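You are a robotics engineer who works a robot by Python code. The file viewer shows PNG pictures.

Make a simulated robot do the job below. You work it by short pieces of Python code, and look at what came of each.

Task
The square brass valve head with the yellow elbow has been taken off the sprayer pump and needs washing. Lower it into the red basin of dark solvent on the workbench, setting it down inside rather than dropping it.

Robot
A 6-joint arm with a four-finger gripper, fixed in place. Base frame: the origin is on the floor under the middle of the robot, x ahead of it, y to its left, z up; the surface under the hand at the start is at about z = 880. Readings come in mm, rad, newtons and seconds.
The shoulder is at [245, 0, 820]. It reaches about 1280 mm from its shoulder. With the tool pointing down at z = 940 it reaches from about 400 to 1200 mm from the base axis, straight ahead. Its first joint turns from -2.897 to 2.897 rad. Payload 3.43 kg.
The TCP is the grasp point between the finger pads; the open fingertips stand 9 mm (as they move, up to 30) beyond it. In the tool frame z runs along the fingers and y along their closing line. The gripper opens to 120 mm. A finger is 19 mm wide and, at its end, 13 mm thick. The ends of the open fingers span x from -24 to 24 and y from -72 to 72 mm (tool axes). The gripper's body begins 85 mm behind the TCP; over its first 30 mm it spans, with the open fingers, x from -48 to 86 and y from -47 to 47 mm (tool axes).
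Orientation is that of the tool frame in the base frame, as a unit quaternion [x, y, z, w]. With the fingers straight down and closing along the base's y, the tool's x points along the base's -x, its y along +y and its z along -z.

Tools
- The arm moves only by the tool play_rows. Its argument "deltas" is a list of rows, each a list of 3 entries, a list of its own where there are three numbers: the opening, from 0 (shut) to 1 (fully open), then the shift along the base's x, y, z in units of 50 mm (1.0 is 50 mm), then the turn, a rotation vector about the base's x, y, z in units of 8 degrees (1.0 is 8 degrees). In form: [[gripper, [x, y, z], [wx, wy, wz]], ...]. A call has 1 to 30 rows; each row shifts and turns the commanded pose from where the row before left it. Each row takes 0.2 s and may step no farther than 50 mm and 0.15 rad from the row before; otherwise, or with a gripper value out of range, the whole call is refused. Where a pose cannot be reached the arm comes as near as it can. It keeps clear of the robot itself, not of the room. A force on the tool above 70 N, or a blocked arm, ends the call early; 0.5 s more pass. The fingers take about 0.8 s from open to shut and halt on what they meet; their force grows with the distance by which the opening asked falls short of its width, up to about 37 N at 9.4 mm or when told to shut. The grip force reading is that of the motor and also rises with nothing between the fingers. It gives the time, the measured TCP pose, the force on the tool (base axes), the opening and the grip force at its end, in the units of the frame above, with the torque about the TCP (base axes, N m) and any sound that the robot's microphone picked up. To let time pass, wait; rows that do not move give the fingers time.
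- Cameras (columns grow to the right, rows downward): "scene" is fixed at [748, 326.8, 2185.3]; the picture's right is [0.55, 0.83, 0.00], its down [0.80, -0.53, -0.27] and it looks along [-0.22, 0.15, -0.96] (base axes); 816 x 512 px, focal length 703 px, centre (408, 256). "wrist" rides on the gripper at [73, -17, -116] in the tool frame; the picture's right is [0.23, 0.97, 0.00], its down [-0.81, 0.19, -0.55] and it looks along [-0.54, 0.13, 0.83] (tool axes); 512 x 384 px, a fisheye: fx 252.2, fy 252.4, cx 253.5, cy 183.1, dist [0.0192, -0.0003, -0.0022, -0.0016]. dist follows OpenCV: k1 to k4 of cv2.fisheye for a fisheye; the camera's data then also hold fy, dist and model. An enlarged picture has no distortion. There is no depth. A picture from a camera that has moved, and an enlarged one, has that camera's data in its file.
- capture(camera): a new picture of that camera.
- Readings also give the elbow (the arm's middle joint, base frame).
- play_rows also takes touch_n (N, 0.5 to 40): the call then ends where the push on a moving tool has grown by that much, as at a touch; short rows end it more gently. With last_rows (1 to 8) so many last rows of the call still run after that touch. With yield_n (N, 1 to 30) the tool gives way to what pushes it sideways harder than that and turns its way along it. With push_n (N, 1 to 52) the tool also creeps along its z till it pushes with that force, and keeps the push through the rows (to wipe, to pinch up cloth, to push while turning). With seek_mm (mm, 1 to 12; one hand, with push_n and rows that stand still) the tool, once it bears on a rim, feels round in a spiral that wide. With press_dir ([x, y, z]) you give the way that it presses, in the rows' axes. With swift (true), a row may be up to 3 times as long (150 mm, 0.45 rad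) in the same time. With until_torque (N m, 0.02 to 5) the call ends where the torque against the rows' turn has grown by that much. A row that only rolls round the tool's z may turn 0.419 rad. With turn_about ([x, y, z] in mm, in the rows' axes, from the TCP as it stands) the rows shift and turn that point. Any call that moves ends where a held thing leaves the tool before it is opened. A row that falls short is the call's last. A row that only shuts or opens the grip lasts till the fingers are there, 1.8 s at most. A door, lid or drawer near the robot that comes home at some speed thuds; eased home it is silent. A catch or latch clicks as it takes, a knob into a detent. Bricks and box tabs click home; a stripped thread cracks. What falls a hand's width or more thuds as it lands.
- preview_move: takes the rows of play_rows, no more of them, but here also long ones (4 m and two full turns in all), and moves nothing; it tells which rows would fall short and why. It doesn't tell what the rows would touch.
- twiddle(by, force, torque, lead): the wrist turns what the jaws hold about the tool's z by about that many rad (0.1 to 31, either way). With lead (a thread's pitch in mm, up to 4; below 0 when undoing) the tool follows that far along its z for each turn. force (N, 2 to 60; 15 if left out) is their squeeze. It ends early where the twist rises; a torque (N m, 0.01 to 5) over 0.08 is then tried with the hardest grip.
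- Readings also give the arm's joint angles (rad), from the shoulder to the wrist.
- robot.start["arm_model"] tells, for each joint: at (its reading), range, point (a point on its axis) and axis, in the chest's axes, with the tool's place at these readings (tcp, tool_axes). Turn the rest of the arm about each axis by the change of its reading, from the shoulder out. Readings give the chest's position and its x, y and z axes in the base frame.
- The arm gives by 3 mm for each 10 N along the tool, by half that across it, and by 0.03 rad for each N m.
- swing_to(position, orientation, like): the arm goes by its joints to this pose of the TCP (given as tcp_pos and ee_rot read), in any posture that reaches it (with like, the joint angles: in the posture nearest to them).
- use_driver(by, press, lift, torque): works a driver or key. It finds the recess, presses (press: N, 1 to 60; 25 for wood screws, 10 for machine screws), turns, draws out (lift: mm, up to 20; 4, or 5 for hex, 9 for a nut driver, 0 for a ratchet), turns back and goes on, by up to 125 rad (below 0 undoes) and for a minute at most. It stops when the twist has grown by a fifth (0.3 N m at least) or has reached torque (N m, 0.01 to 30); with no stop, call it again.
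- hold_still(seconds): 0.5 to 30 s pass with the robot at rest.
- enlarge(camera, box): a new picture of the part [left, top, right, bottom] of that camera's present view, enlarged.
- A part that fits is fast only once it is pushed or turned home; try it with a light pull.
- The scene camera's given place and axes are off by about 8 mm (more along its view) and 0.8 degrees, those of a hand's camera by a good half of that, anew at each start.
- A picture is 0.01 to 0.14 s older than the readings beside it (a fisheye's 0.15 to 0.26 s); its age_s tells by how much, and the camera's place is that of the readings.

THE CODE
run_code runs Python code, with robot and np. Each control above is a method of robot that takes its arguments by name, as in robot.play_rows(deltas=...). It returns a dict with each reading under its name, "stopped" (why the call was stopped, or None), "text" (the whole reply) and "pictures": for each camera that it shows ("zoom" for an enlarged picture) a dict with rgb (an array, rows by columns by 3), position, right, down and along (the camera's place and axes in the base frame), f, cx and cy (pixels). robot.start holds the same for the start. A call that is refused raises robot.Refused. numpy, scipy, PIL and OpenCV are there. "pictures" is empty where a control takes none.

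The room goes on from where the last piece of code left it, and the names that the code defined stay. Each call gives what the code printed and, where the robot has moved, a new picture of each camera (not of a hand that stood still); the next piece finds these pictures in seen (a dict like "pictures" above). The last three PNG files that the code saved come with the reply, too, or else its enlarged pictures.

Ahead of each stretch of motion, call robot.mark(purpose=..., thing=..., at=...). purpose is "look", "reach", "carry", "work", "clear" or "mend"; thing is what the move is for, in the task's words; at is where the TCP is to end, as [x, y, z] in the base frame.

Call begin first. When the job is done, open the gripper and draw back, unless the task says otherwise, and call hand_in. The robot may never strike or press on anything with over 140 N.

Request:
begin()

```text
The code runs in /workdir/runs/start0.
time_s: 0.0
tcp_pos: [229.4, 507.6, 1219.2]
ee_rot: [-0.001, 1.0, 0.001, -0.001]
contact_force: [-0.3, -0.4, 0.4]
torque: [-0.02, -0.02, 0.0]
grip_width: 119.8
grasp_force: 0.0
joint angles: [-1.639, -0.016, 0.0, 1.232, -0.012, 1.571, 1.637]
elbow: [245.3, -7.6, 1317.9]
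chest position: [256.1, 0.7, 816.9]
chest axes: [[0.9999, 0.0003, -0.0132], [-0.0003, 1.0, -0.0001], [0.0132, 0.0001, 0.9999]]
at 0 s; pictures: scene, wrist
```

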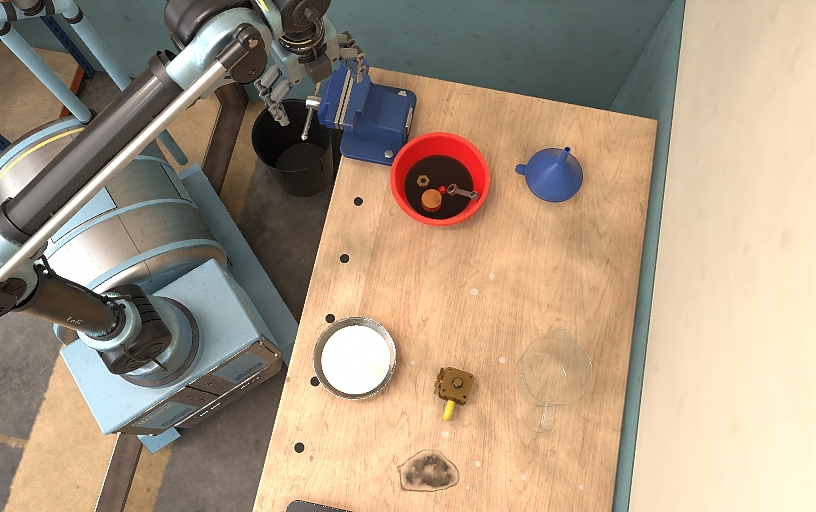

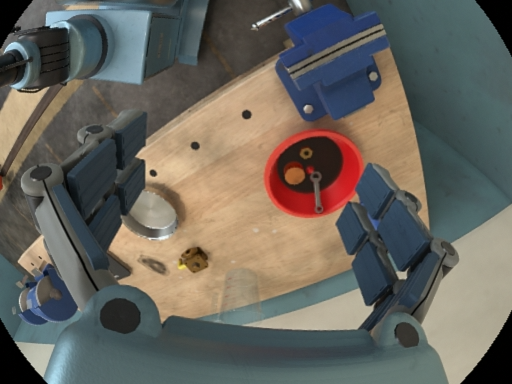

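```python
print(robot.start.keys())
print(robot.start['arm_model'])
for k,v in robot.start['pictures'].items():
    print(k,{a:b for a,b in v.items() if a!='rgb'})
z1=robot.enlarge(camera='scene',box=[415,350,495,430])
z2=robot.enlarge(camera='scene',box=[380,120,500,240])
z3=robot.enlarge(camera='wrist',box=[250,115,380,230])
for z in (z1,z2,z3):
    print({a:(b if a!='rgb' else b.shape) for a,b in z['pictures']['zoom'].items()})
```

```text
dict_keys(['stopped', 'text', 'time_s', 'tcp_pos', 'ee_rot', 'contact_force', 'torque', 'grip_width', 'grasp_force', 'joint angles', 'elbow', 'chest position', 'chest axes', 'pictures', 'arm_model'])
{'at': [-1.63869, -0.01553, 0.0, 1.23168, -0.01187, 1.56992, 1.63782], 'range': [[-2.86234, 2.86234], [-0.90757, 1.46608], [0.0, 0.0], [0.48869, 2.9147], [-2.86234, 2.86234], [-2.00713, 2.00713], [-3.00197, 3.00197]], 'point': [[-8.7, 0.0, -156.6], [-10.9, 0.0, 3.4], [-12.7, -2.4, 152.8], [-16.9, -7.8, 501.5], [-47.1, 407.9, 648.1], [-53.9, 507.6, 648.0], [-52.3, 507.8, 583.0]], 'axis': [[0.0132, 0.0001, -0.9999], [0.0, 0.0, 0.0], [0.0, 0.0, 0.0], [0.0, 0.0, 0.0], [-0.0679, 0.9977, -0.0009], [-0.9974, -0.0679, -0.025], [0.025, 0.0017, -0.9997]], 'slides': [False, False, False, False, False, False, False], 'tcp': [-47.9, 508.1, 405.1], 'tool_axes': [[-0.9997, -0.0008, -0.025], [-0.0009, 1.0, 0.0017], [0.025, 0.0017, -0.9997]]}
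scene {'position': array([ 748. ,  326.8, 2185.3]), 'right': array([0.5521, 0.8338, 0.    ]), 'down': array([ 0.803 , -0.5317, -0.2694]), 'along': array([-0.2246,  0.1487, -0.963 ]), 'f': 703.4, 'cx': 408.0, 'cy': 256.0, 'age_s': 0.092}
wrist {'position': array([ 158.2,  491.7, 1335. ]), 'right': array([-0.2311,  0.9729,  0.0019]), 'down': array([0.8119, 0.1918, 0.5514]), 'along': array([ 0.536 ,  0.1289, -0.8343]), 'f': 252.2, 'cx': 253.5, 'cy': 183.1, 'fy': 252.4, 'dist': array([ 0.0192, -0.0003, -0.0022, -0.0016]), 'model': 'fisheye', 'age_s': 0.173}
{'position': array([ 748. ,  326.8, 2185.3]), 'right': array([0.5521, 0.8338, 0.    ]), 'down': array([ 0.803 , -0.5317, -0.2694]), 'along': array([-0.2246,  0.1487, -0.963 ]), 'f': 4501.5, 'cx': 107.2, 'cy': -601.6, 'age_s': 0.092, 'rgb': (512, 816, 3)}
{'position': array([ 748. ,  326.8, 2185.3]), 'right': array([0.5521, 0.8338, 0.    ]), 'down': array([ 0.803 , -0.5317, -0.2694]), 'along': array([-0.2246,  0.1487, -0.963 ]), 'f': 3001.0, 'cx': 271.5, 'cy': 580.3, 'age_s': 0.092, 'rgb': (512, 816, 3)}
{'position': array([ 158.2,  491.7, 1335. ]), 'right': array([-0.2311,  0.9729,  0.0019]), 'down': array([0.8119, 0.1918, 0.5514]), 'along': array([ 0.536 ,  0.1289, -0.8343]), 'f': 891.9, 'cx': 12.4, 'cy': 298.9, 'age_s': 0.173, 'rgb': (512, 512, 3)}
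at 0 s; pictures: 002_zoom.png, 003_zoom.png, 004_zoom.png
```

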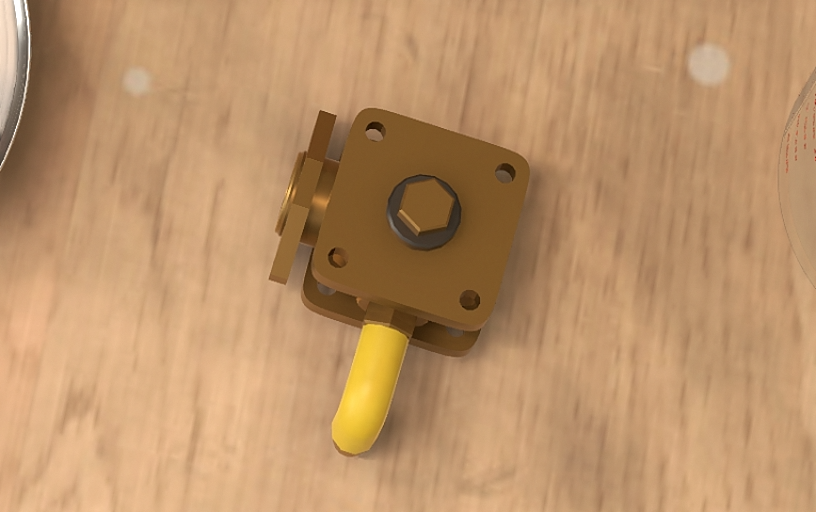

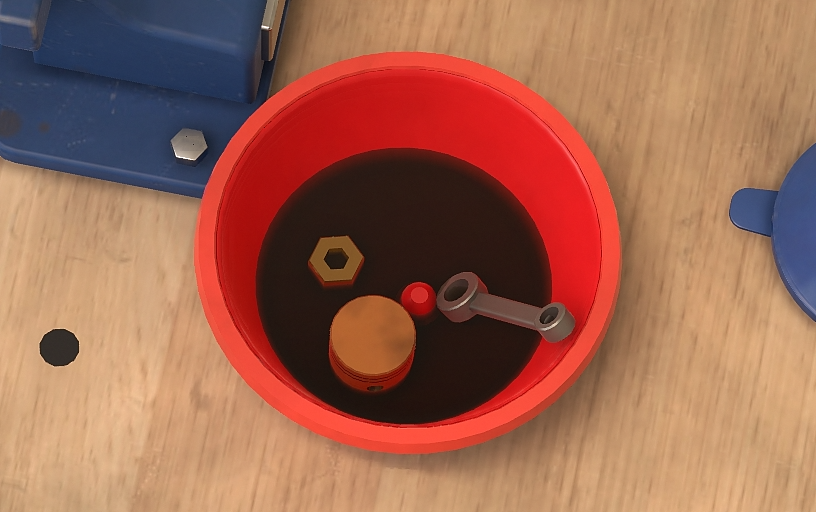

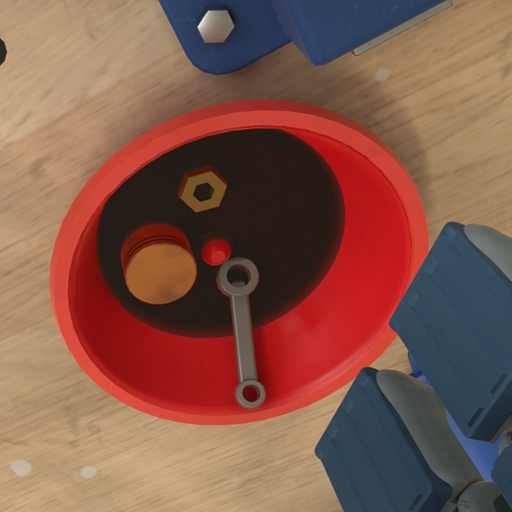

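```python
import cv2
from PIL import Image
def ray(c,u,v):
    if c.get('model')=='fisheye':
        K=np.array([[c['f'],0,c['cx']],[0,c['fy'],c['cy']],[0,0,1.]])
        p=cv2.fisheye.undistortPoints(np.array([[[u,v]]],float),K,np.array(c['dist'],float))[0,0]
    else:
        p=[(u-c['cx'])/c['f'],(v-c['cy'])/c['f']]
    d=p[0]*c['right']+p[1]*c['down']+c['along']
    return np.array(c['position'],float),d/np.linalg.norm(d)
def onz(c,u,v,z):
    o,d=ray(c,u,v); return o+d*(z-o[2])/d[2]
def tri(*obs):
    A=np.zeros((3,3));b=np.zeros(3);R=[]
    for c,u,v in obs:
        o,d=ray(c,u,v);M=np.eye(3)-np.outer(d,d);A+=M;b+=M@o;R.append((o,M))
    p=np.linalg.solve(A,b)
    return p.round(1),[round(float(np.linalg.norm(M@(p-o))),1) for o,M in R]
def proj(c,p):
    q=np.array(p,float)-c['position'];x,y,z=q@c['right'],q@c['down'],q@c['along']
    if c.get('model')=='fisheye':
        r=np.hypot(x,y);th=np.arctan2(r,z);k=c['dist'];td=th*(1+k[0]*th**2+k[1]*th**4+k[2]*th**6+k[3]*th**8)
        return np.array([c['cx']+c['f']*td*x/r,c['cy']+c['fy']*td*y/r])
    return np.array([c['cx']+c['f']*x/z,c['cy']+c['f']*y/z])
S=robot.start['pictures']['scene'];W=robot.start['pictures']['wrist']
Z1,Z2,Z3=[z['pictures']['zoom'] for z in (z1,z2,z3)]
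print('nut',tri((Z2,336,259),(Z3,203,191)))
print('piston',tri((Z2,373,334),(Z3,161,273)))
print('red',tri((Z2,419,295),(Z3,216,256)))
print('rod big',tri((Z2,457,290),(Z3,238,275)))
print('rod small',tri((Z2,552,317),(Z3,250,393)))
print('bolt',tri((Z2,189,144),(Z3,216,26)))
print('hole',tri((S,358,201.5),(W,247,114.5)),tri((S,344.5,258.5),(W,195,146)),tri((S,330,318),(W,153.5,173)))
z4=robot.enlarge(camera='wrist',box=[165,230,225,290]);Z4=z4['pictures']['zoom']
z5=robot.enlarge(camera='scene',box=[230,10,400,150]);Z5=z5['pictures']['zoom']
```

```text
nut (array([340.3, 634.9, 912.9]), [3.6, 3.6])
piston (array([384.4, 624.6, 929.1]), [3.3, 3.3])
red (array([375.8, 655.8, 913.6]), [3.1, 3.1])
rod big (array([383.7, 671.2, 915.4]), [3.2, 3.2])
rod small (array([429.4, 686.3, 959.4]), [2.8, 2.8])
bolt (array([256.8, 610.1, 914.7]), [4.0, 4.0])
hole (array([300. , 510.3, 889.8]), [3.9, 3.9]) (array([384.1, 425.6, 891.1]), [2.8, 2.8]) (array([466.9, 341.6, 891. ]), [2.6, 2.6])
at 0 s; pictures: 005_zoom.png, 006_zoom.png
```

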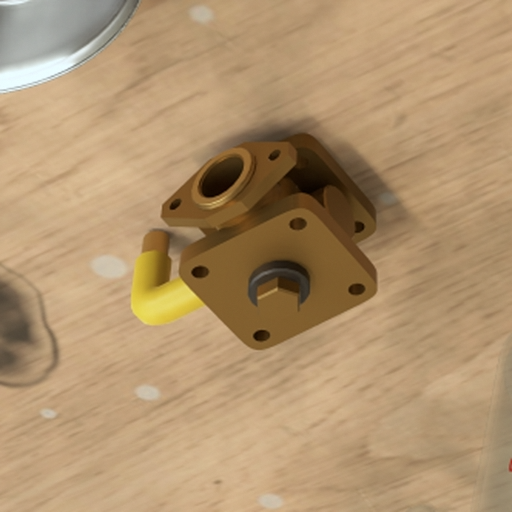

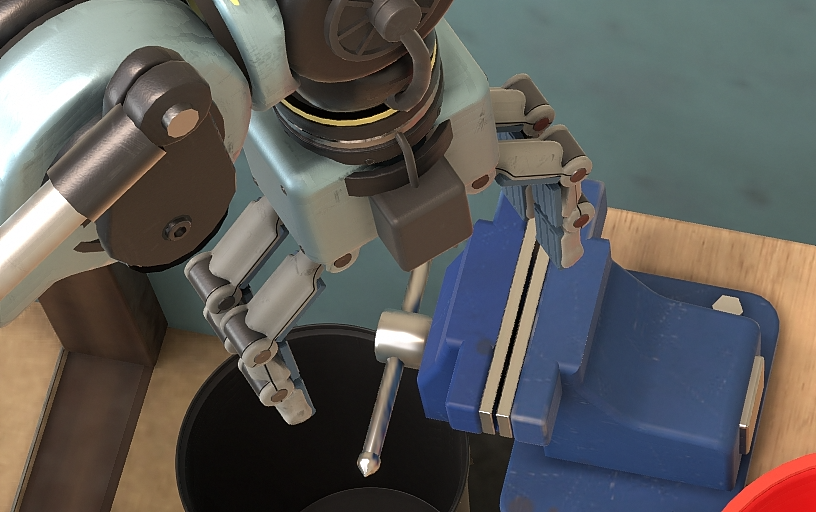

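```python
H={}
for n,a,b in [('A',(374,131),(298,224)),('B',(505,172),(357,289)),('C',(470,300),(261,336)),('D',(338,258),(200,272)),('hex',(426,204),(278,303)),('spot',(708,64),(268,500)),('spot2',(136,81),(202,14))]:
    H[n],e=tri((Z1,*a),(Z4,*b));print(n,H[n],e)
for a,b in ['AB','BC','CD','DA']:
    d=H[b]-H[a];print(a,b,np.linalg.norm(d),np.degrees(np.arctan2(d[1],d[0])))
zt=np.mean([H[k][2] for k in 'ABCD'])
for n,p in [('plate AB mid',(450,126)),('BC',(511,245)),('CD',(398,307)),('DA',(333,190))]:
    print(n,onz(Z1,*p,zt))
for n,p in [('elbow',(350,455)),('fl',(287,190)),('f1',(327,112)),('f2',(278,282))]:
    print(n,onz(Z1,*p,zt-20))
# basin rim
def rimfit(c,pts,z):
    P=np.array([onz(c,u,v,z)[:2] for u,v in pts]);A=np.c_[2*P,np.ones(len(P))];s=np.linalg.lstsq(A,(P**2).sum(1),rcond=None)[0]
    r=np.sqrt(s[2]+s[0]**2+s[1]**2);return s[:2].round(1),round(r,1),round(np.std(np.linalg.norm(P-s[:2],axis=1)),2)
p2=[(408,68),(216,250),(600,250),(408,426),(272,118),(545,122),(545,375),(272,374)]
p3=[(68,290),(412,235),(250,126),(240,411),(130,170),(370,157),(110,370)]
for z in range(940,1011,10): print(z,rimfit(Z2,p2,z),rimfit(Z3,p3,z))
l2=[(400,148),(257,285),(552,290),(300,190),(505,187),(510,385)]
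l3=[(345,210),(200,337),(98,245),(320,152),(300,295),(125,305)]
for z in range(885,925,5): print(z,rimfit(Z2,l2,z),rimfit(Z3,l3,z))
```

```text
A [672.  468.5 929.7] [2.6, 2.6]
B [701.2 492.2 929.8] [2.4, 2.4]
C [724.6 463.2 936.8] [2.1, 2.1]
D [695.5 439.8 936.4] [2.3, 2.3]
hex [696.9 467.4 942.9] [2.2, 2.2]
spot [ 706.9  508.9 1013.7] [29.5, 29.5]
spot2 [620.6 424.  892.6] [2.7, 2.7]
A B 37.60771197507237 39.06429831642196
B C 37.9151684685694 -51.10005996032169
C D 37.34340637917222 -141.19641342910438
D A 37.69389871053402 129.31114274139432
plate AB mid [682.36324826 483.85858876 933.175     ]
BC [718.28743321 479.34960515 933.175     ]
CD [714.95052283 444.02010337 933.175     ]
DA [678.9770746  447.03814344 933.175     ]
elbow [740.14153398 412.17357951 913.175     ]
fl [670.77119194 438.23091003 913.175     ]
f1 [659.01831374 459.77358883 913.175     ]
f2 [690.35851158 421.93174729 913.175     ]
940 (array([361.5, 655.4]), np.float64(85.6), np.float64(0.24)) (array([374.4, 666. ]), np.float64(88.5), np.float64(1.05))
950 (array([364.6, 652.8]), np.float64(84.9), np.float64(0.24)) (array([368.9, 661.5]), np.float64(86.3), np.float64(1.02))
960 (array([367.7, 650.1]), np.float64(84.2), np.float64(0.24)) (array([363.5, 657.1]), np.float64(84.0), np.float64(0.99))
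970 (array([370.8, 647.5]), np.float64(83.5), np.float64(0.24)) (array([358. , 652.7]), np.float64(81.8), np.float64(0.97))
980 (array([373.9, 644.9]), np.float64(82.9), np.float64(0.24)) (array([352.5, 648.3]), np.float64(79.5), np.float64(0.94))
990 (array([377. , 642.2]), np.float64(82.2), np.float64(0.23)) (array([347. , 643.9]), np.float64(77.3), np.float64(0.91))
1000 (array([380.1, 639.6]), np.float64(81.5), np.float64(0.23)) (array([341.6, 639.5]), np.float64(75.1), np.float64(0.89))
1010 (array([383.2, 636.9]), np.float64(80.8), np.float64(0.23)) (array([336.1, 635.1]), np.float64(72.8), np.float64(0.86))
885 (array([360.5, 657.3]), np.float64(68.2), np.float64(0.28)) (array([376.9, 667.2]), np.float64(70.6), np.float64(1.37))
890 (array([362., 656.]), np.float64(67.9), np.float64(0.28)) (array([374.5, 665.3]), np.float64(69.8), np.float64(1.36))
895 (array([363.5, 654.8]), np.float64(67.7), np.float64(0.28)) (array([372.1, 663.3]), np.float64(69.0), np.float64(1.34))
900 (array([365. , 653.5]), np.float64(67.4), np.float64(0.28)) (array([369.6, 661.4]), np.float64(68.2), np.float64(1.33))
905 (array([366.5, 652.2]), np.float64(67.2), np.float64(0.28)) (array([367.2, 659.4]), np.float64(67.4), np.float64(1.31))
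910 (array([368., 651.]), np.float64(66.9), np.float64(0.28)) (array([364.8, 657.5]), np.float64(66.7), np.float64(1.29))
915 (array([369.5, 649.7]), np.float64(66.6), np.float64(0.28)) (array([362.3, 655.5]), np.float64(65.9), np.float64(1.28))
920 (array([370.9, 648.4]), np.float64(66.4), np.float64(0.27)) (array([359.9, 653.6]), np.float64(65.1), np.float64(1.26))
at 0 s; pictures: none, as the robot has not moved
```

```python
def up(c,box,s,name):
    im=Image.fromarray(c['rgb']).crop(box);im=im.resize((im.width*s,im.height*s),Image.LANCZOS)
    a=(np.clip(np.array(im)/255.,0,1)**0.65*255).astype(np.uint8);Image.fromarray(a).save(name)
up(Z1,(250,90,550,470),3,'a.png');up(Z4,(110,110,400,370),4,'b.png')
z6=robot.enlarge(camera='wrist',box=[260,0,400,130]);Z6=z6['pictures']['zoom']
z7=robot.enlarge(camera='scene',box=[310,55,430,175]);Z7=z7['pictures']['zoom']
Image.fromarray(np.hstack([Z7['rgb'],Z6['rgb']])).save('c.png')
```

```text
at 0 s; pictures: a.png, b.png, c.png
```

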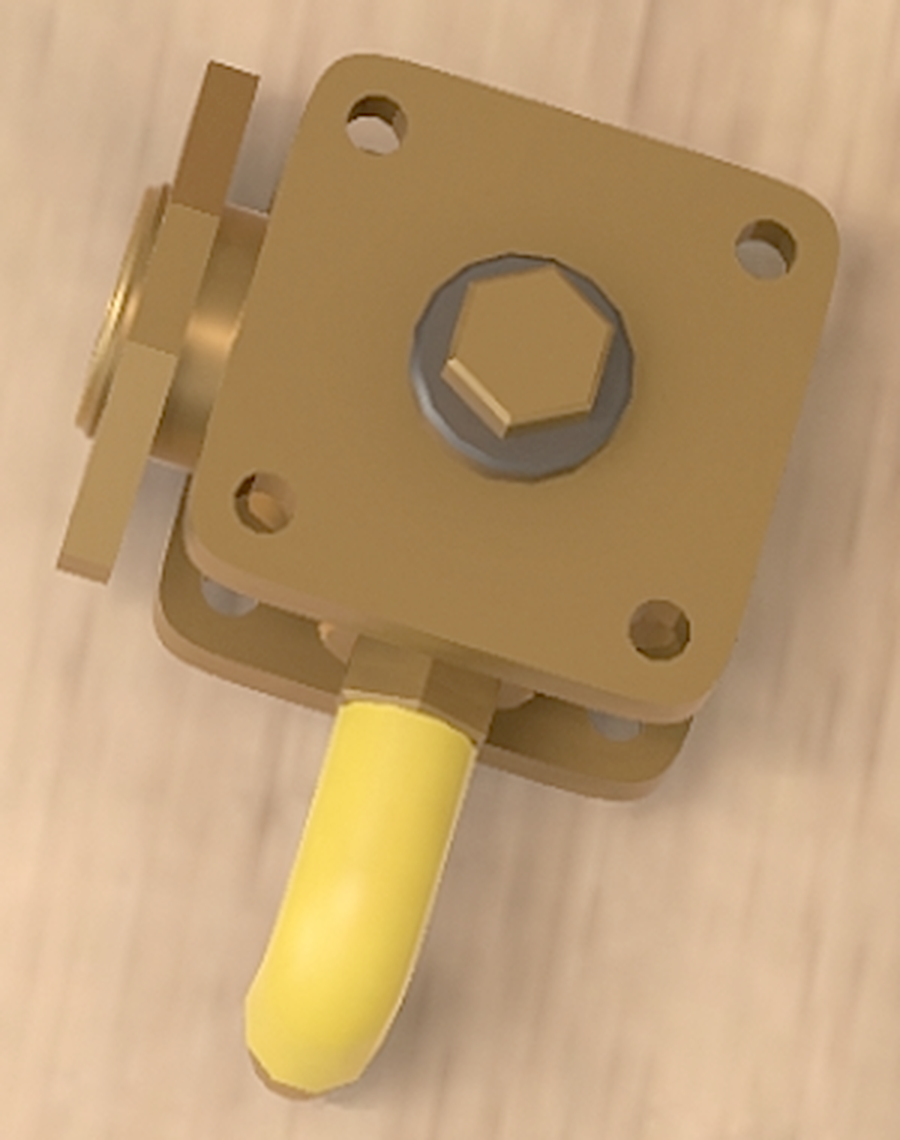

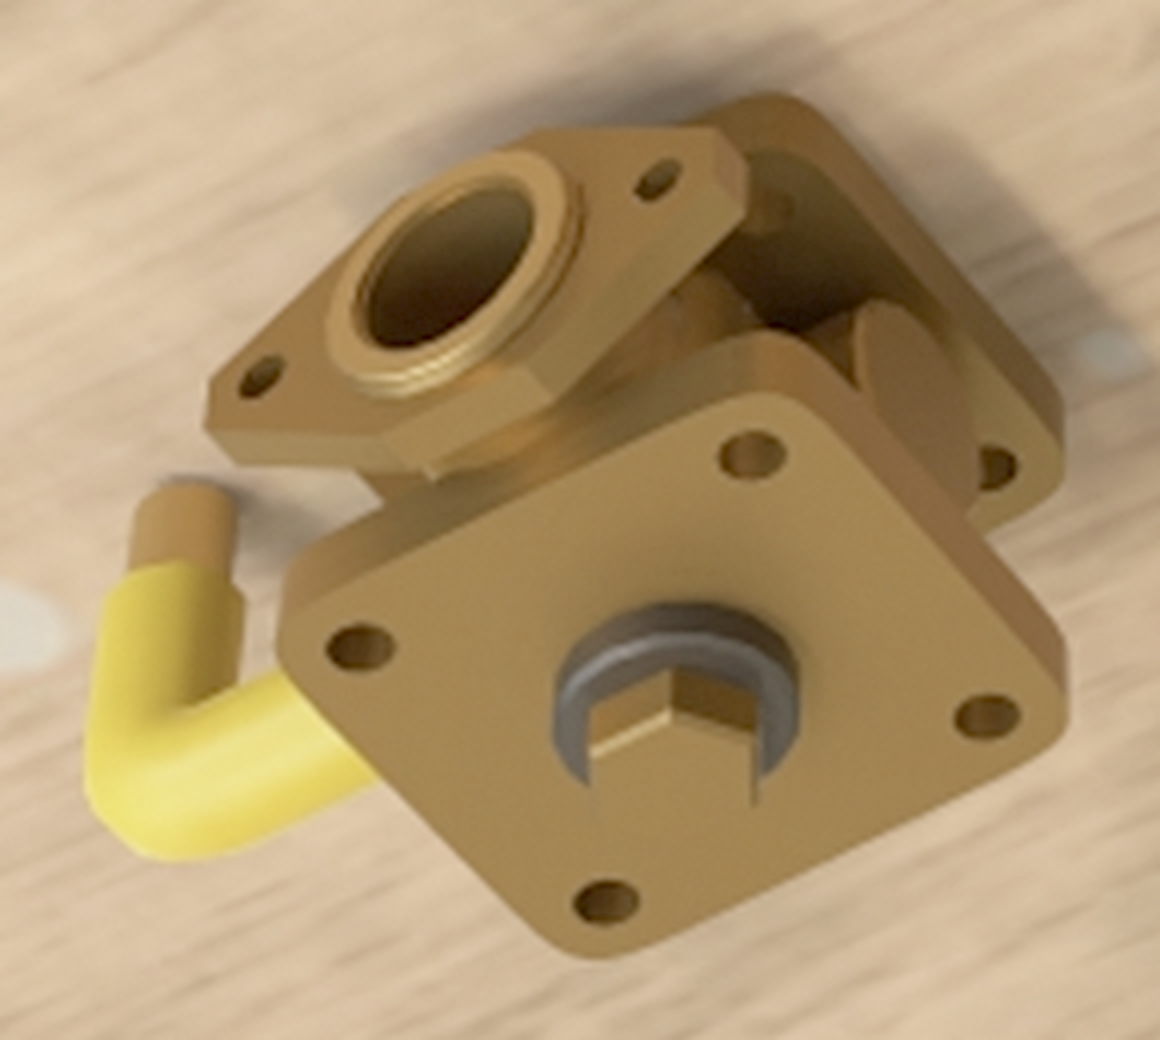

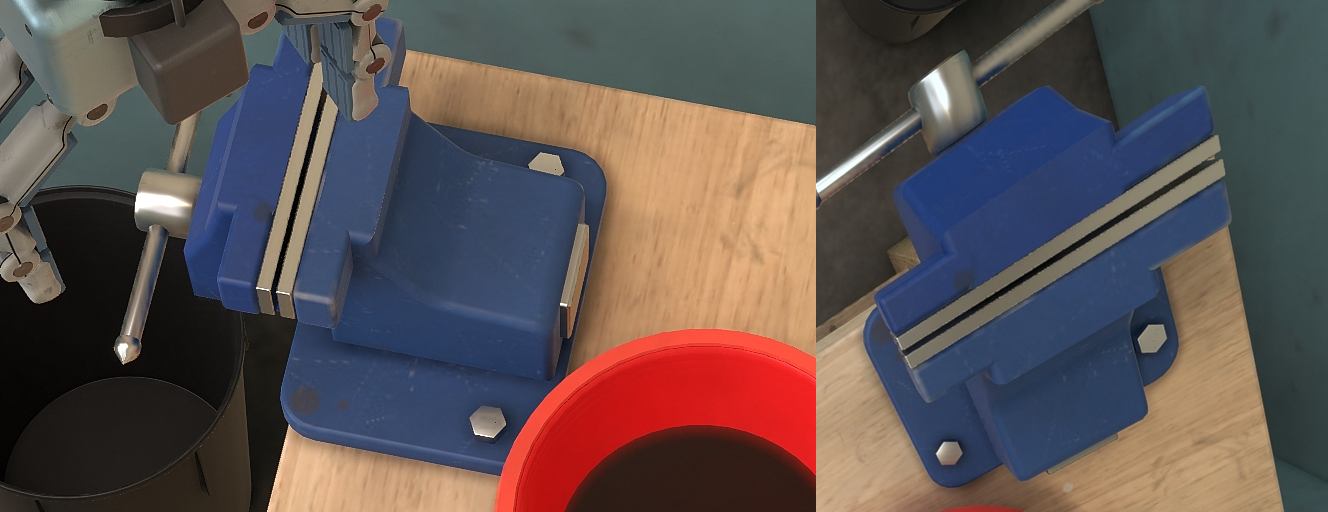

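```python
from scipy.spatial.transform import Rotation as Ro
a=lambda u,v:(Z1,250+u/3,90+v/3); b=lambda u,v:(Z4,110+u/4,110+v/4)
C0=np.mean([H[k] for k in 'ABCD'],0)
U=H['B']-H['A']+H['C']-H['D'];U/=np.linalg.norm(U);V=H['C']-H['B']+H['D']-H['A'];V-=U*(U@V);V/=np.linalg.norm(V);N=np.cross(V,U)
print(C0,U,V,N)
loc=lambda p:(np.array([U,V,N])@(p-C0)).round(1)
for n,p,q in [('fl top out D',(127,342),(385,432)),('fl top out A',(172,204),(522,365)),('fl top in A',(219,216),(553,398)),('fl tipA out',(211,61),(717,170)),('fl tipD out',(58,562),(207,425)),('hexD',(449,358),(670,716))]:
    P,e=tri(a(*p),b(*q));print(n,P,loc(P),e)
for z in(884,890):
    print('tip',loc(onz(*b(188,505),z)),'botA',loc(onz(*b(775,95),z)))
print('vise jaw end',tri((Z7,285,292),(Z6,912-816,362)),'rear corner',tri((Z7,555,318),(Z6,1022-816,477)),tri((Z7,582,185),(Z6,1146-816,414)))
state=robot.start
def Rdown(yawx):
    c,s=np.cos(np.radians(yawx)),np.sin(np.radians(yawx));return Ro.from_matrix(np.array([[c,s,0],[s,-c,0],[0,0,-1.]]).T)
def mkrows(P,Rs,G):
    return [[float(G[i]),((P[i]-P[i-1])/50).tolist(),((Rs[i]*Rs[i-1].inv()).as_rotvec()/np.radians(8)).tolist()] for i in range(1,len(P))]
def line(p0,R0,p1,R1,g0,g1,n):
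    t=np.linspace(0,1,n+1);s=t*t*(3-2*t);p0=np.array(p0,float);p1=np.array(p1,float);w=(R1*R0.inv()).as_rotvec()
    return mkrows([p0+(p1-p0)*k for k in s],[Ro.from_rotvec(w*k)*R0 for k in s],g0+(g1-g0)*s)
rows=line(state['tcp_pos'],Ro.from_quat(state['ee_rot']),[676,487,1045],Rdown(129),1,1,18)
print(robot.preview_move(deltas=rows)['text'])
print('jug',onz(S,553,372,890),onz(S,555,368,1030),'bowl',onz(S,355,358,940))
```

```text
[698.325 465.925 933.175] [0.77784861 0.62841629 0.00667109] [ 0.6170901  -0.7657524   0.18117138] [-0.11895945  0.13680725  0.98342891]
fl top out D [676.1 438.4 929.5] [-34.6   6.7  -4.7] [2.6, 2.6]
fl top out A [667.8 448.9 927.5] [-34.5  -6.8  -4.3] [2.3, 2.3]
fl top in A [671.1 451.8 927.7] [-30.1  -7.   -4.1] [2.3, 2.3]
fl tipA out [657.9 461.  912.6] [-34.7 -24.9 -16.1] [2.5, 2.5]
fl tipD out [688.8 422.6 921.6] [-34.7  25.2 -16.2] [2.6, 2.6]
hexD [694.2 463.6 939. ] [-4.6  0.3  5.9] [4.9, 4.9]
tip [  9.6  59.3 -61. ] botA [-13.8 -19.  -46.4]
tip [  4.1  54.8 -54. ] botA [-19.  -22.5 -39.6]
vise jaw end (array([ 197.5,  549.1, 1013.8]), [4.3, 4.3]) rear corner (array([249.7, 648.7, 959.5]), [0.1, 0.1]) (array([200.4, 697.8, 961.4]), [3.5, 3.5])
every row is in reach
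jug [775.81866359 626.24662225 890.        ] [ 769.40805857  600.4838684  1030.        ] bowl [561.89228395 337.70223399 940.        ]
at 0 s; pictures: scene, wrist
```

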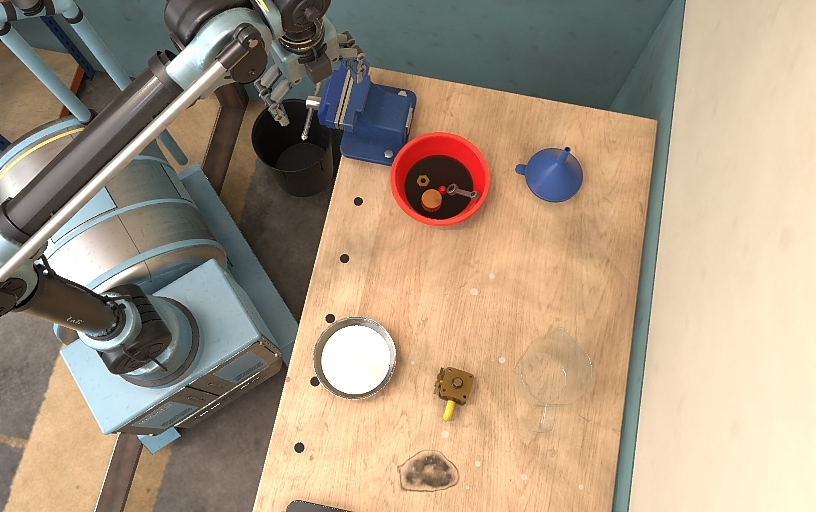

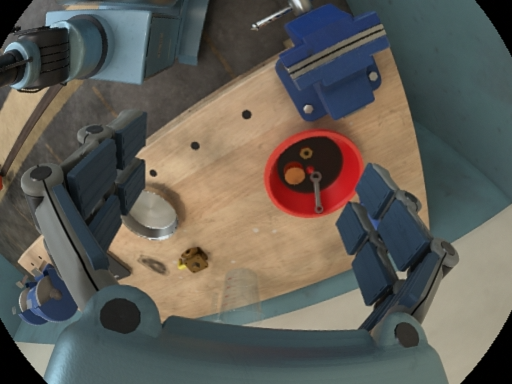

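```python
z8=robot.enlarge(camera='scene',box=[490,315,620,445]);Z8=z8['pictures']['zoom']
z9=robot.enlarge(camera='wrist',box=[195,250,285,340]);Z9=z9['pictures']['zoom']
# finger knuckles in the tool frame, from the scene picture
R0=Ro.from_quat(robot.start['ee_rot']);T0=np.array(robot.start['tcp_pos'])
im=Z5['rgb'].copy()
for x in(-24,24):
  for y in(-72,-60,60,72):
    p=proj(Z5,T0+R0.apply([x,y,9]));cv2.circle(im,tuple(int(k) for k in p),3,(255,0,0) if x<0 else (0,255,0),-1)
p=proj(Z5,W['position']);cv2.circle(im,tuple(int(k) for k in p),5,(255,255,0),-1)
Image.fromarray(im).save('a.png')
Image.fromarray(np.hstack([Z8['rgb'],Z9['rgb']])).save('b.png')
def toolx(c,u,v,x):
    o,d=ray(c,u,v);o=R0.inv().apply(o-T0);d=R0.inv().apply(d);return (o+d*(x-o[0])/d[0]).round(1)
for p in [(296,421),(277,396),(262,357),(343,260),(481,182),(578,175),(582,221),(570,264)]: print(p,toolx(Z5,*p,-24))
```

```text
(296, 421) [-24.  -74.7  -8.2]
(277, 396) [-24.  -78.3 -34.5]
(262, 357) [-24.  -78.2 -67.5]
(343, 260) [-24.  -36.  -99.9]
(481, 182) [-24.   25.  -98.5]
(578, 175) [-24.   66.3 -65.7]
(582, 221) [-24.   65.6 -31.5]
(570, 264) [-24.   57.6  -4.6]
at 0 s; pictures: a.png, b.png
```

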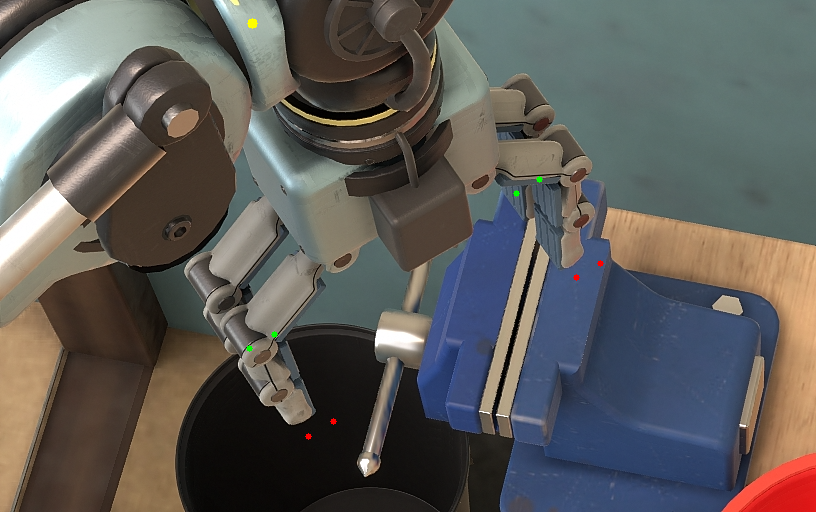

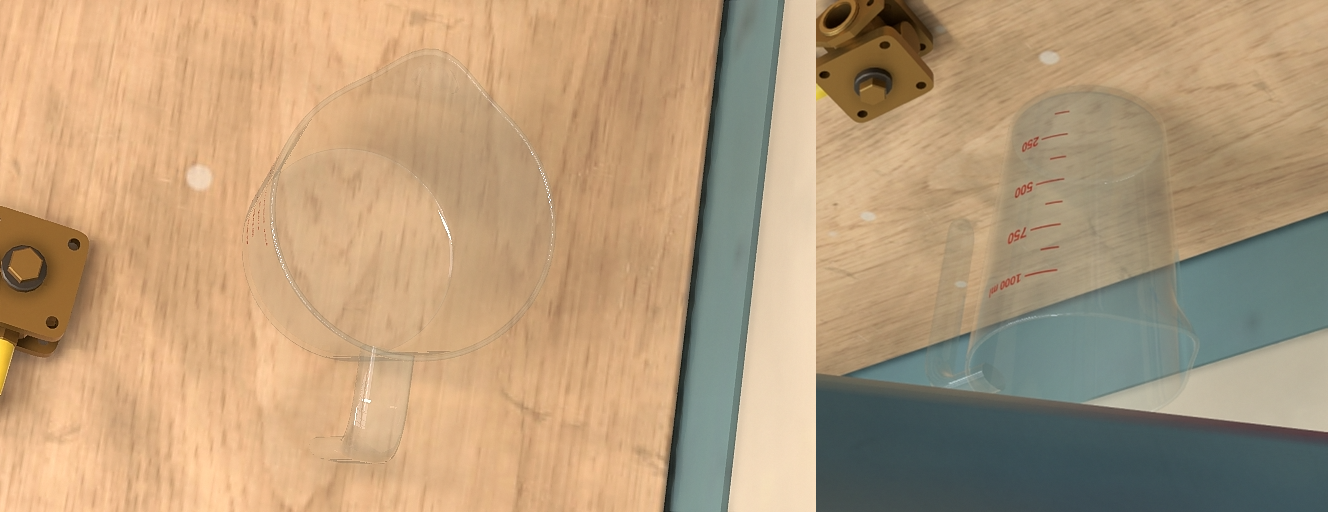

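```python
jb=onz(Z8,348,254,888);print(jb,np.linalg.norm(onz(Z8,452,254,888)-jb))
for z in (1020,1040,1060):
    jt=onz(Z8,412,218,z);print(jt,np.linalg.norm(onz(Z8,552,218,z)-jt),loc(jt))
print('spout',tri((Z8,433,50),(Z9,1197-816,342)))
```

```text
[773.47401302 598.45529626 888.        ] 48.209690159335146
[ 773.64674098  601.95737079 1020.        ] 58.49705205763737 [144.7 -42.   95. ]
[ 773.20656693  597.2348552  1040.        ] 57.49306935691418 [141.5 -35.  114.1]
[ 772.76639288  592.51233961 1060.        ] 56.48908665619098 [138.3 -28.  133.2]
spout (array([ 721.6,  650.2, 1039.9]), [3.8, 3.8])
at 0 s; pictures: none, as the robot has not moved
```

```python
za=robot.enlarge(camera='scene',box=[400,148,480,228]);Za=za['pictures']['zoom']
zb=robot.enlarge(camera='wrist',box=[270,128,350,208]);Zb=zb['pictures']['zoom']
g=lambda im:(np.clip(im/110.,0,1)**0.7*255).astype(np.uint8)
Image.fromarray(np.hstack([g(Za['rgb'][:,130:690]),g(Zb['rgb'])])).resize((1608,768),Image.LANCZOS).save('a.png')
```

```text
at 0 s; pictures: a.png
```

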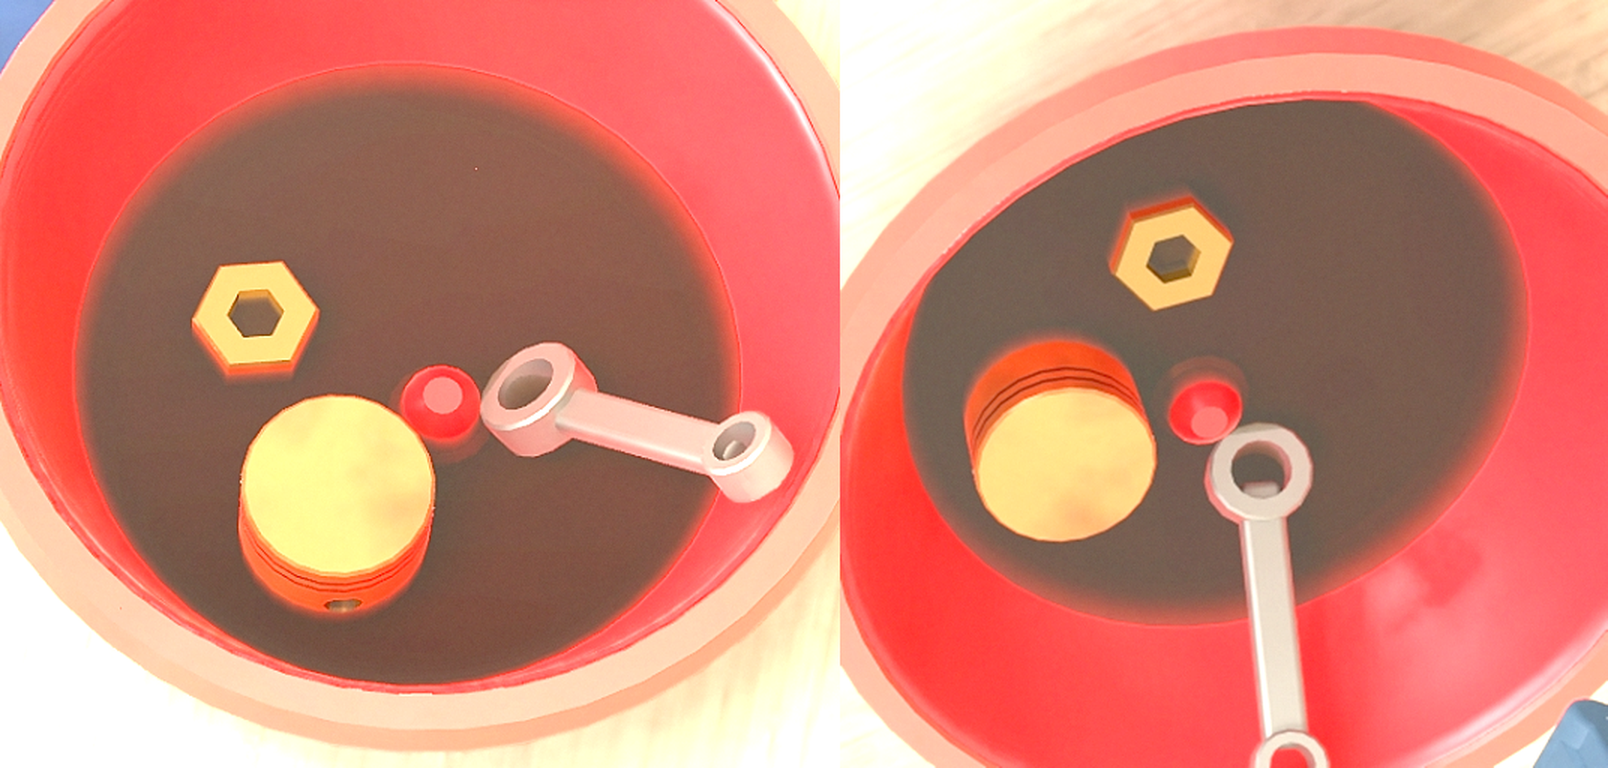

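```python
from scipy.optimize import minimize
def headpts(Hh=38,ve=56,ne=-16,nt=-52):
    P=[]
    for n in (0,-5.5,-Hh+5.5,-Hh):
        for su in(-1,1):
            for sv in(-1,1):
                for t in np.linspace(0,np.pi/2,4):P.append([su*(19+6*np.cos(t)),sv*(19+6*np.sin(t)),n])
            for k in np.linspace(-19,19,9):P+=[[su*25,k,n],[k,su*25,n]]
    for u in np.linspace(-18,18,5):
        for v in np.linspace(-18,18,5):P.append([u,v,-Hh])
    for u in(-34.7,-30):
        for v in np.linspace(-25,25,15):
            h=np.interp(abs(v),[0,7,25],[14.3,14.3,2.7]);P+=[[u,v,-18.7+h],[u,v,-18.7-h]]
    for t in np.linspace(0,2*np.pi,12,endpoint=False):
        c,s=np.cos(t),np.sin(t);P.append([-37.5,12*c,-18.7+12*s])
        for v in np.linspace(25,ve,7):P.append([6*c,v,ne+6*s])
        for n in np.linspace(ne,nt+12,5):P.append([6*c,ve+6*s,n])
        for n in (nt,nt+6):P.append([4.4*c,ve+4.4*s,n])
    return np.array(P)
tl=np.radians(10.4)
def level(P):
    Q=np.c_[P[:,0],P[:,1]*np.cos(tl)-P[:,2]*np.sin(tl),P[:,1]*np.sin(tl)+P[:,2]*np.cos(tl)];Q[:,2]-=Q[:,2].min();return Q
HP=level(headpts())
def fingU(off,tip=20,op=3):
    return np.array([[u,off+v,h] for u in(-37.5,-37.5-13-op,25,25+13+op) for v in np.linspace(-24,24,7) for h in(tip,tip+20,tip+40)])
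def fingV(off,tip=33,op=3):
    return np.array([[off+u,v,h] for v in(-25,-38-op,25,38+op) for u in np.linspace(-24,24,7) for h in(tip,tip+20)])
obs=[('nut',-26.2,-20.4,12,19),('piston',17.9,-30.7,18.5,35),('red',9.3,.5,9.5,11),('red2',9.3,.5,6,20),('rod',18.5,16.3,12,27)]+[('rod%d'%k,20+45.7*k/5,17+15*k/5,7,24+44*k/5) for k in range(1,6)]
def clear(P,x,y,psi,det=False):
    ev=np.array([np.cos(psi),np.sin(psi)]);eu=np.array([-ev[1],ev[0]]);Q=np.array([x,y])+P[:,:1]*eu+P[:,1:2]*ev;h=P[:,2]
    D={'wall':(63.6+.311*h-np.linalg.norm(Q,axis=1)).min()}
    for n,ox,oy,r,t in obs:D[n]=np.maximum(np.hypot(Q[:,0]-ox,Q[:,1]-oy)-r,h-t).min()
    return {k:round(float(v),1) for k,v in D.items()} if det else min(D.values())
gx=[(x,y) for x in range(-50,15,2) for y in range(-6,52,2)]
for deg in range(-180,180,10):
    out=[]
    for P in (HP,np.vstack([HP,fingU(8)]),np.vstack([HP,fingV(0)])):
        ps=np.radians(deg);x0=max(gx[::3],key=lambda q:clear(P,*q,ps));r=minimize(lambda q:-clear(P,*q,ps),x0,method='Nelder-Mead');out.append((round(-r.fun,1),r.x.round(0).tolist()))
    print(deg,*[f'{a:6.1f} {b}' for a,b in out])
```

```text
-180   -5.8 [12.0, 21.0]   -8.1 [6.0, 20.0]   -5.8 [12.0, 21.0]
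-170   -6.5 [12.0, 20.0]   -7.7 [9.0, 20.0]   -6.5 [12.0, 20.0]
-160   -6.5 [14.0, 10.0]   -8.0 [1.0, 22.0]   -6.5 [14.0, 10.0]
-150   -5.7 [11.0, 17.0]   -7.1 [1.0, 22.0]   -5.7 [11.0, 17.0]
-140   -4.6 [-14.0, 30.0]   -7.6 [-10.0, 15.0]   -4.6 [-14.0, 30.0]
-130   -2.9 [-17.0, 27.0]   -8.0 [-13.0, 14.0]   -2.9 [-17.0, 27.0]
-120   -1.4 [-18.0, 24.0]   -6.9 [9.0, 24.0]   -1.4 [-18.0, 24.0]
-110   -0.7 [-19.0, 22.0]   -5.7 [10.0, 32.0]   -0.7 [-19.0, 22.0]
-100   -1.3 [-21.0, 21.0]   -5.7 [6.0, 21.0]   -1.5 [-21.0, 21.0]
-90   -2.3 [-23.0, 21.0]   -5.1 [-13.0, 18.0]   -2.8 [-22.0, 20.0]
-80   -3.1 [-23.0, 22.0]   -5.2 [-15.0, 21.0]   -3.3 [-17.0, 23.0]
-70   -2.8 [-25.0, 23.0]   -6.6 [13.0, 18.0]   -5.0 [-23.0, 22.0]
-60   -4.8 [-19.0, 42.0]   -6.2 [10.0, 24.0]   -5.7 [-32.0, -1.0]
-50   -2.9 [-19.0, 38.0]   -4.9 [-18.0, 36.0]   -5.7 [8.0, 22.0]
-40   -0.6 [-24.0, 32.0]   -2.5 [-23.0, 30.0]   -6.1 [-0.0, 25.0]
-30   -0.5 [-23.0, 31.0]   -2.5 [-22.0, 27.0]   -5.3 [-27.0, 18.0]
-20   -1.4 [-22.0, 29.0]   -4.6 [-24.0, 26.0]   -4.7 [-20.0, 24.0]
-10   -4.0 [-21.0, 24.0]   -4.0 [-21.0, 24.0]   -4.4 [-20.0, 24.0]
0   -3.5 [-21.0, 32.0]   -6.8 [-28.0, 21.0]   -5.9 [-22.0, 22.0]
10   -2.0 [-26.0, 27.0]   -5.7 [-31.0, -8.0]   -4.2 [-23.0, 23.0]
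20   -2.4 [-27.0, 26.0]   -6.7 [-23.0, 23.0]   -4.7 [-25.0, 24.0]
30   -4.0 [-30.0, 26.0]   -6.1 [-25.0, 20.0]   -4.3 [-26.0, 24.0]
40   -4.3 [-28.0, 16.0]   -6.0 [-26.0, 19.0]   -4.3 [-28.0, 16.0]
50   -4.5 [-36.0, 15.0]   -7.0 [-28.0, 15.0]   -4.6 [-34.0, 15.0]
60   -5.0 [-24.0, 8.0]   -8.1 [-31.0, 11.0]   -5.0 [-24.0, 8.0]
70   -6.6 [-27.0, 6.0]   -9.4 [6.0, 3.0]   -6.6 [-27.0, 6.0]
80   -7.4 [-25.0, 2.0]   -7.4 [-24.0, 2.0]   -7.4 [-25.0, 2.0]
90   -7.2 [5.0, 2.0]   -7.2 [5.0, 2.0]   -7.2 [5.0, 2.0]
100   -6.5 [6.0, 3.0]   -6.5 [6.0, 3.0]   -6.5 [6.0, 3.0]
110   -6.5 [10.0, -0.0]   -6.5 [10.0, -0.0]   -6.5 [10.0, -0.0]
120   -7.1 [2.0, 4.0]   -7.1 [2.0, 4.0]   -7.1 [2.0, 4.0]
130   -5.7 [10.0, 6.0]   -5.7 [10.0, 6.0]   -5.7 [10.0, 6.0]
140   -7.0 [10.0, 6.0]   -7.0 [10.0, 6.0]   -7.0 [10.0, 6.0]
150   -5.8 [6.0, 8.0]   -5.8 [6.0, 8.0]   -5.8 [6.0, 8.0]
160   -6.2 [14.0, 22.0]   -7.4 [5.0, 7.0]   -6.2 [14.0, 22.0]
170   -5.7 [13.0, 22.0]   -9.3 [-4.0, 3.0]   -5.7 [13.0, 22.0]
at 0 s; pictures: none, as the robot has not moved
```

```python
for off,tip,op in [(8,20,3),(8,24,2),(10,24,2),(10,26,2),(12,24,2),(6,26,2)]:
    F=fingU(off,tip,op);P=np.vstack([HP,F])
    r=minimize(lambda q:-clear(P,q[0],q[1],np.radians(q[2])),[-23,30,-35],method='Nelder-Mead');q=r.x
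    print(off,tip,op,q.round(1),clear(HP,q[0],q[1],np.radians(q[2]),True),clear(F,q[0],q[1],np.radians(q[2]),True))
eu=np.array([np.cos(np.radians(39)),np.sin(np.radians(39)),0]);ev=np.array([eu[1],-eu[0],0])
G=C0-6*eu+9*ev;G[2]=942;print(G)
pre=G+[0,0,75]
def bez(pts,R0,R1,g0,g1,n,rend=.85):
    pts=np.array(pts,float);tt=np.linspace(0,1,400)
    from scipy.special import comb
    m=len(pts)-1;B=sum(comb(m,i)*(tt**i*(1-tt)**(m-i))[:,None]*pts[i] for i in range(m+1))
    L=np.r_[0,np.cumsum(np.linalg.norm(np.diff(B,axis=0),axis=1))];t=np.linspace(0,1,n+1);s=t*t*(3-2*t)
    P=np.array([np.interp(s*L[-1],L,B[:,k]) for k in range(3)]).T
    t2=np.clip(t/rend,0,1);s2=t2*t2*(3-2*t2);w=(R1*R0.inv()).as_rotvec()
    return mkrows(P,[Ro.from_rotvec(w*k)*R0 for k in s2],g0+(g1-g0)*s2)
def show(r):
    print({k:r[k] for k in ('stopped','time_s','tcp_pos','ee_rot','contact_force','torque','grip_width','grasp_force')})
rows=bez([T0,[480,470,1190],[pre[0]-15,pre[1]-10,1130],pre],R0,Rdown(129),1,88/120,18)
print(robot.preview_move(deltas=rows)['text'])
robot.mark(purpose='reach',thing='square brass valve head',at=G.round(0).tolist())
r1=robot.play_rows(deltas=rows);print(r1['text'])
```

```text
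8 20 3 [-24.4  28.2 -37.2] {'wall': 2.5, 'nut': -1.8, 'piston': -1.8, 'red': 2.8, 'red2': 4.8, 'rod': -1.8, 'rod1': 10.4, 'rod2': 18.3, 'rod3': 27.1, 'rod4': 36.3, 'rod5': 45.0} {'wall': -1.8, 'nut': 1.0, 'piston': 22.2, 'red': 19.6, 'red2': 23.1, 'rod': 0.7, 'rod1': 8.7, 'rod2': 15.3, 'rod3': 19.6, 'rod4': 26.2, 'rod5': 34.0}
8 24 2 [-24.9  29.1 -36.9] {'wall': 1.4, 'nut': -0.9, 'piston': -0.9, 'red': 2.6, 'red2': 4.0, 'rod': -0.9, 'rod1': 11.3, 'rod2': 19.0, 'rod3': 27.7, 'rod4': 36.0, 'rod5': 44.5} {'wall': -0.9, 'nut': 5.0, 'piston': 22.7, 'red': 20.5, 'red2': 24.0, 'rod': 1.8, 'rod1': 9.7, 'rod2': 16.2, 'rod3': 20.7, 'rod4': 27.4, 'rod5': 35.2}
10 24 2 [-25.3  29.7 -36.7] {'wall': 0.6, 'nut': -0.2, 'piston': -0.2, 'red': 2.0, 'red2': 3.4, 'rod': -0.2, 'rod1': 11.8, 'rod2': 19.6, 'rod3': 27.5, 'rod4': 35.5, 'rod5': 44.1} {'wall': -0.2, 'nut': 5.0, 'piston': 21.2, 'red': 20.4, 'red2': 23.9, 'rod': 1.2, 'rod1': 8.5, 'rod2': 15.3, 'rod3': 19.5, 'rod4': 26.1, 'rod5': 34.0}
10 26 2 [-25.5  30.  -36.6] {'wall': 0.3, 'nut': 0.1, 'piston': 0.1, 'red': 1.8, 'red2': 3.4, 'rod': 0.1, 'rod1': 11.7, 'rod2': 19.5, 'rod3': 27.3, 'rod4': 35.3, 'rod5': 43.9} {'wall': 0.1, 'nut': 7.0, 'piston': 21.3, 'red': 20.7, 'red2': 24.2, 'rod': 1.6, 'rod1': 8.8, 'rod2': 15.6, 'rod3': 19.9, 'rod4': 26.4, 'rod5': 34.2}
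12 24 2 [-25.5  30.1 -36.6] {'wall': 0.2, 'nut': 0.2, 'piston': 0.2, 'red': 1.7, 'red2': 3.4, 'rod': 0.2, 'rod1': 11.6, 'rod2': 19.5, 'rod3': 27.2, 'rod4': 35.3, 'rod5': 43.9} {'wall': 0.8, 'nut': 5.0, 'piston': 19.6, 'red': 20.1, 'red2': 23.6, 'rod': 0.4, 'rod1': 6.9, 'rod2': 13.8, 'rod3': 18.0, 'rod4': 24.6, 'rod5': 32.5}
6 26 2 [-24.7  28.7 -37. ] {'wall': 1.9, 'nut': -1.3, 'piston': -1.3, 'red': 2.9, 'red2': 4.3, 'rod': -1.3, 'rod1': 10.9, 'rod2': 18.7, 'rod3': 27.4, 'rod4': 36.3, 'rod5': 44.7} {'wall': -1.3, 'nut': 7.0, 'piston': 24.3, 'red': 21.0, 'red2': 24.5, 'rod': 2.9, 'rod1': 11.2, 'rod2': 17.6, 'rod3': 22.2, 'rod4': 28.9, 'rod5': 36.7}
[699.32600775 455.154764   942.        ]
every row is in reach
time_s: 4.8
tcp_pos: [698.8, 456.4, 1017.3]
ee_rot: [0.431, 0.902, -0.001, 0.001]
contact_force: [-0.3, 0.5, -0.4]
torque: [0.0, -0.03, 0.0]
grip_width: 88.4
grasp_force: 0.0
joint angles: [-0.808, 0.185, 0.0, 1.662, -0.014, 1.564, 1.7]
elbow: [308.1, 64.6, 1307.2]
joints allow a turn about the tool's z of: [1.222, -4.538]
chest position: [256.2, 0.7, 816.8]
chest axes: [[0.9999, 0.0002, -0.0133], [-0.0002, 1.0, -0.0001], [0.0133, 0.0001, 0.9999]]
at 5 s; pictures: scene, wrist
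```

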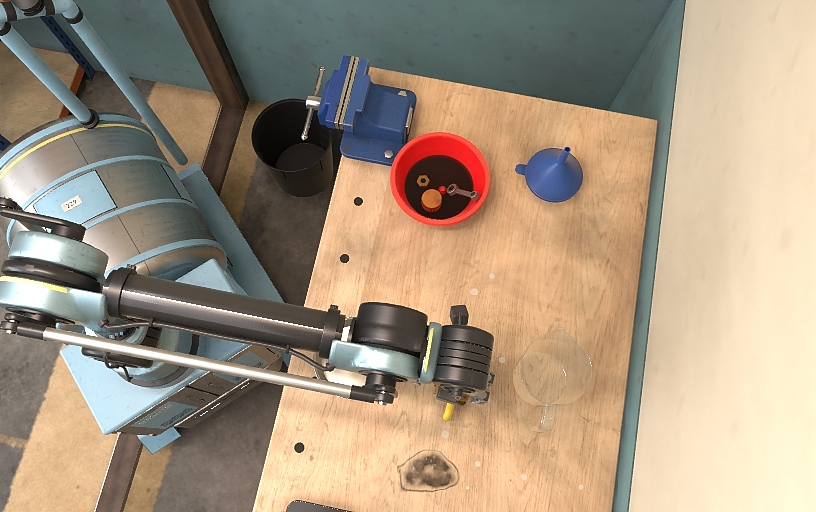

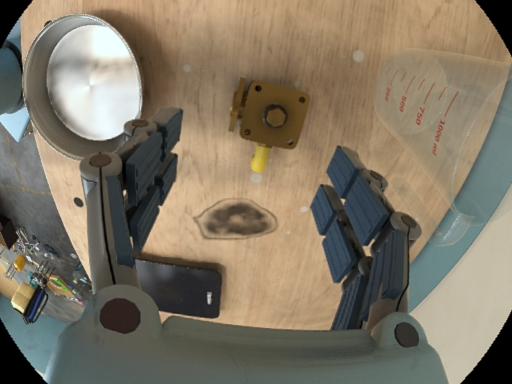

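```python
c2=robot.capture(camera='wrist');W2=c2['pictures']['wrist'];print(c2['text'])
zc=robot.enlarge(camera='wrist',box=[215,68,325,178]);Zc=zc['pictures']['zoom']
zd=robot.enlarge(camera='wrist',box=[100,95,220,215]);Zd=zd['pictures']['zoom']
ze=robot.enlarge(camera='wrist',box=[290,135,410,255]);Ze=ze['pictures']['zoom']
up(Zc,(0,0,512,512),2,'a.png');up(Zd,(0,0,512,512),2,'b.png');up(Ze,(0,0,512,512),2,'c.png')
print({k:v for k,v in Zc.items() if k!='rgb'})
for k in 'ABCD':print(k,proj(Zc,H[k])*2)
```

```text
taken
{'position': array([ 640.3,  502.4, 1132.5]), 'right': array([ 0.6126,  0.7903, -0.0021]), 'down': array([ 0.6577, -0.5084,  0.5558]), 'along': array([ 0.4383, -0.3419, -0.8313]), 'f': 1062.2, 'cx': 177.6, 'cy': 533.3, 'age_s': 0.167}
A [279.16742414 249.64073435]
B [672.46246887 345.71145789]
C [565.34376834 733.56852837]
D [199.95023693 650.49301768]
at 5 s; pictures: a.png, b.png, c.png
```

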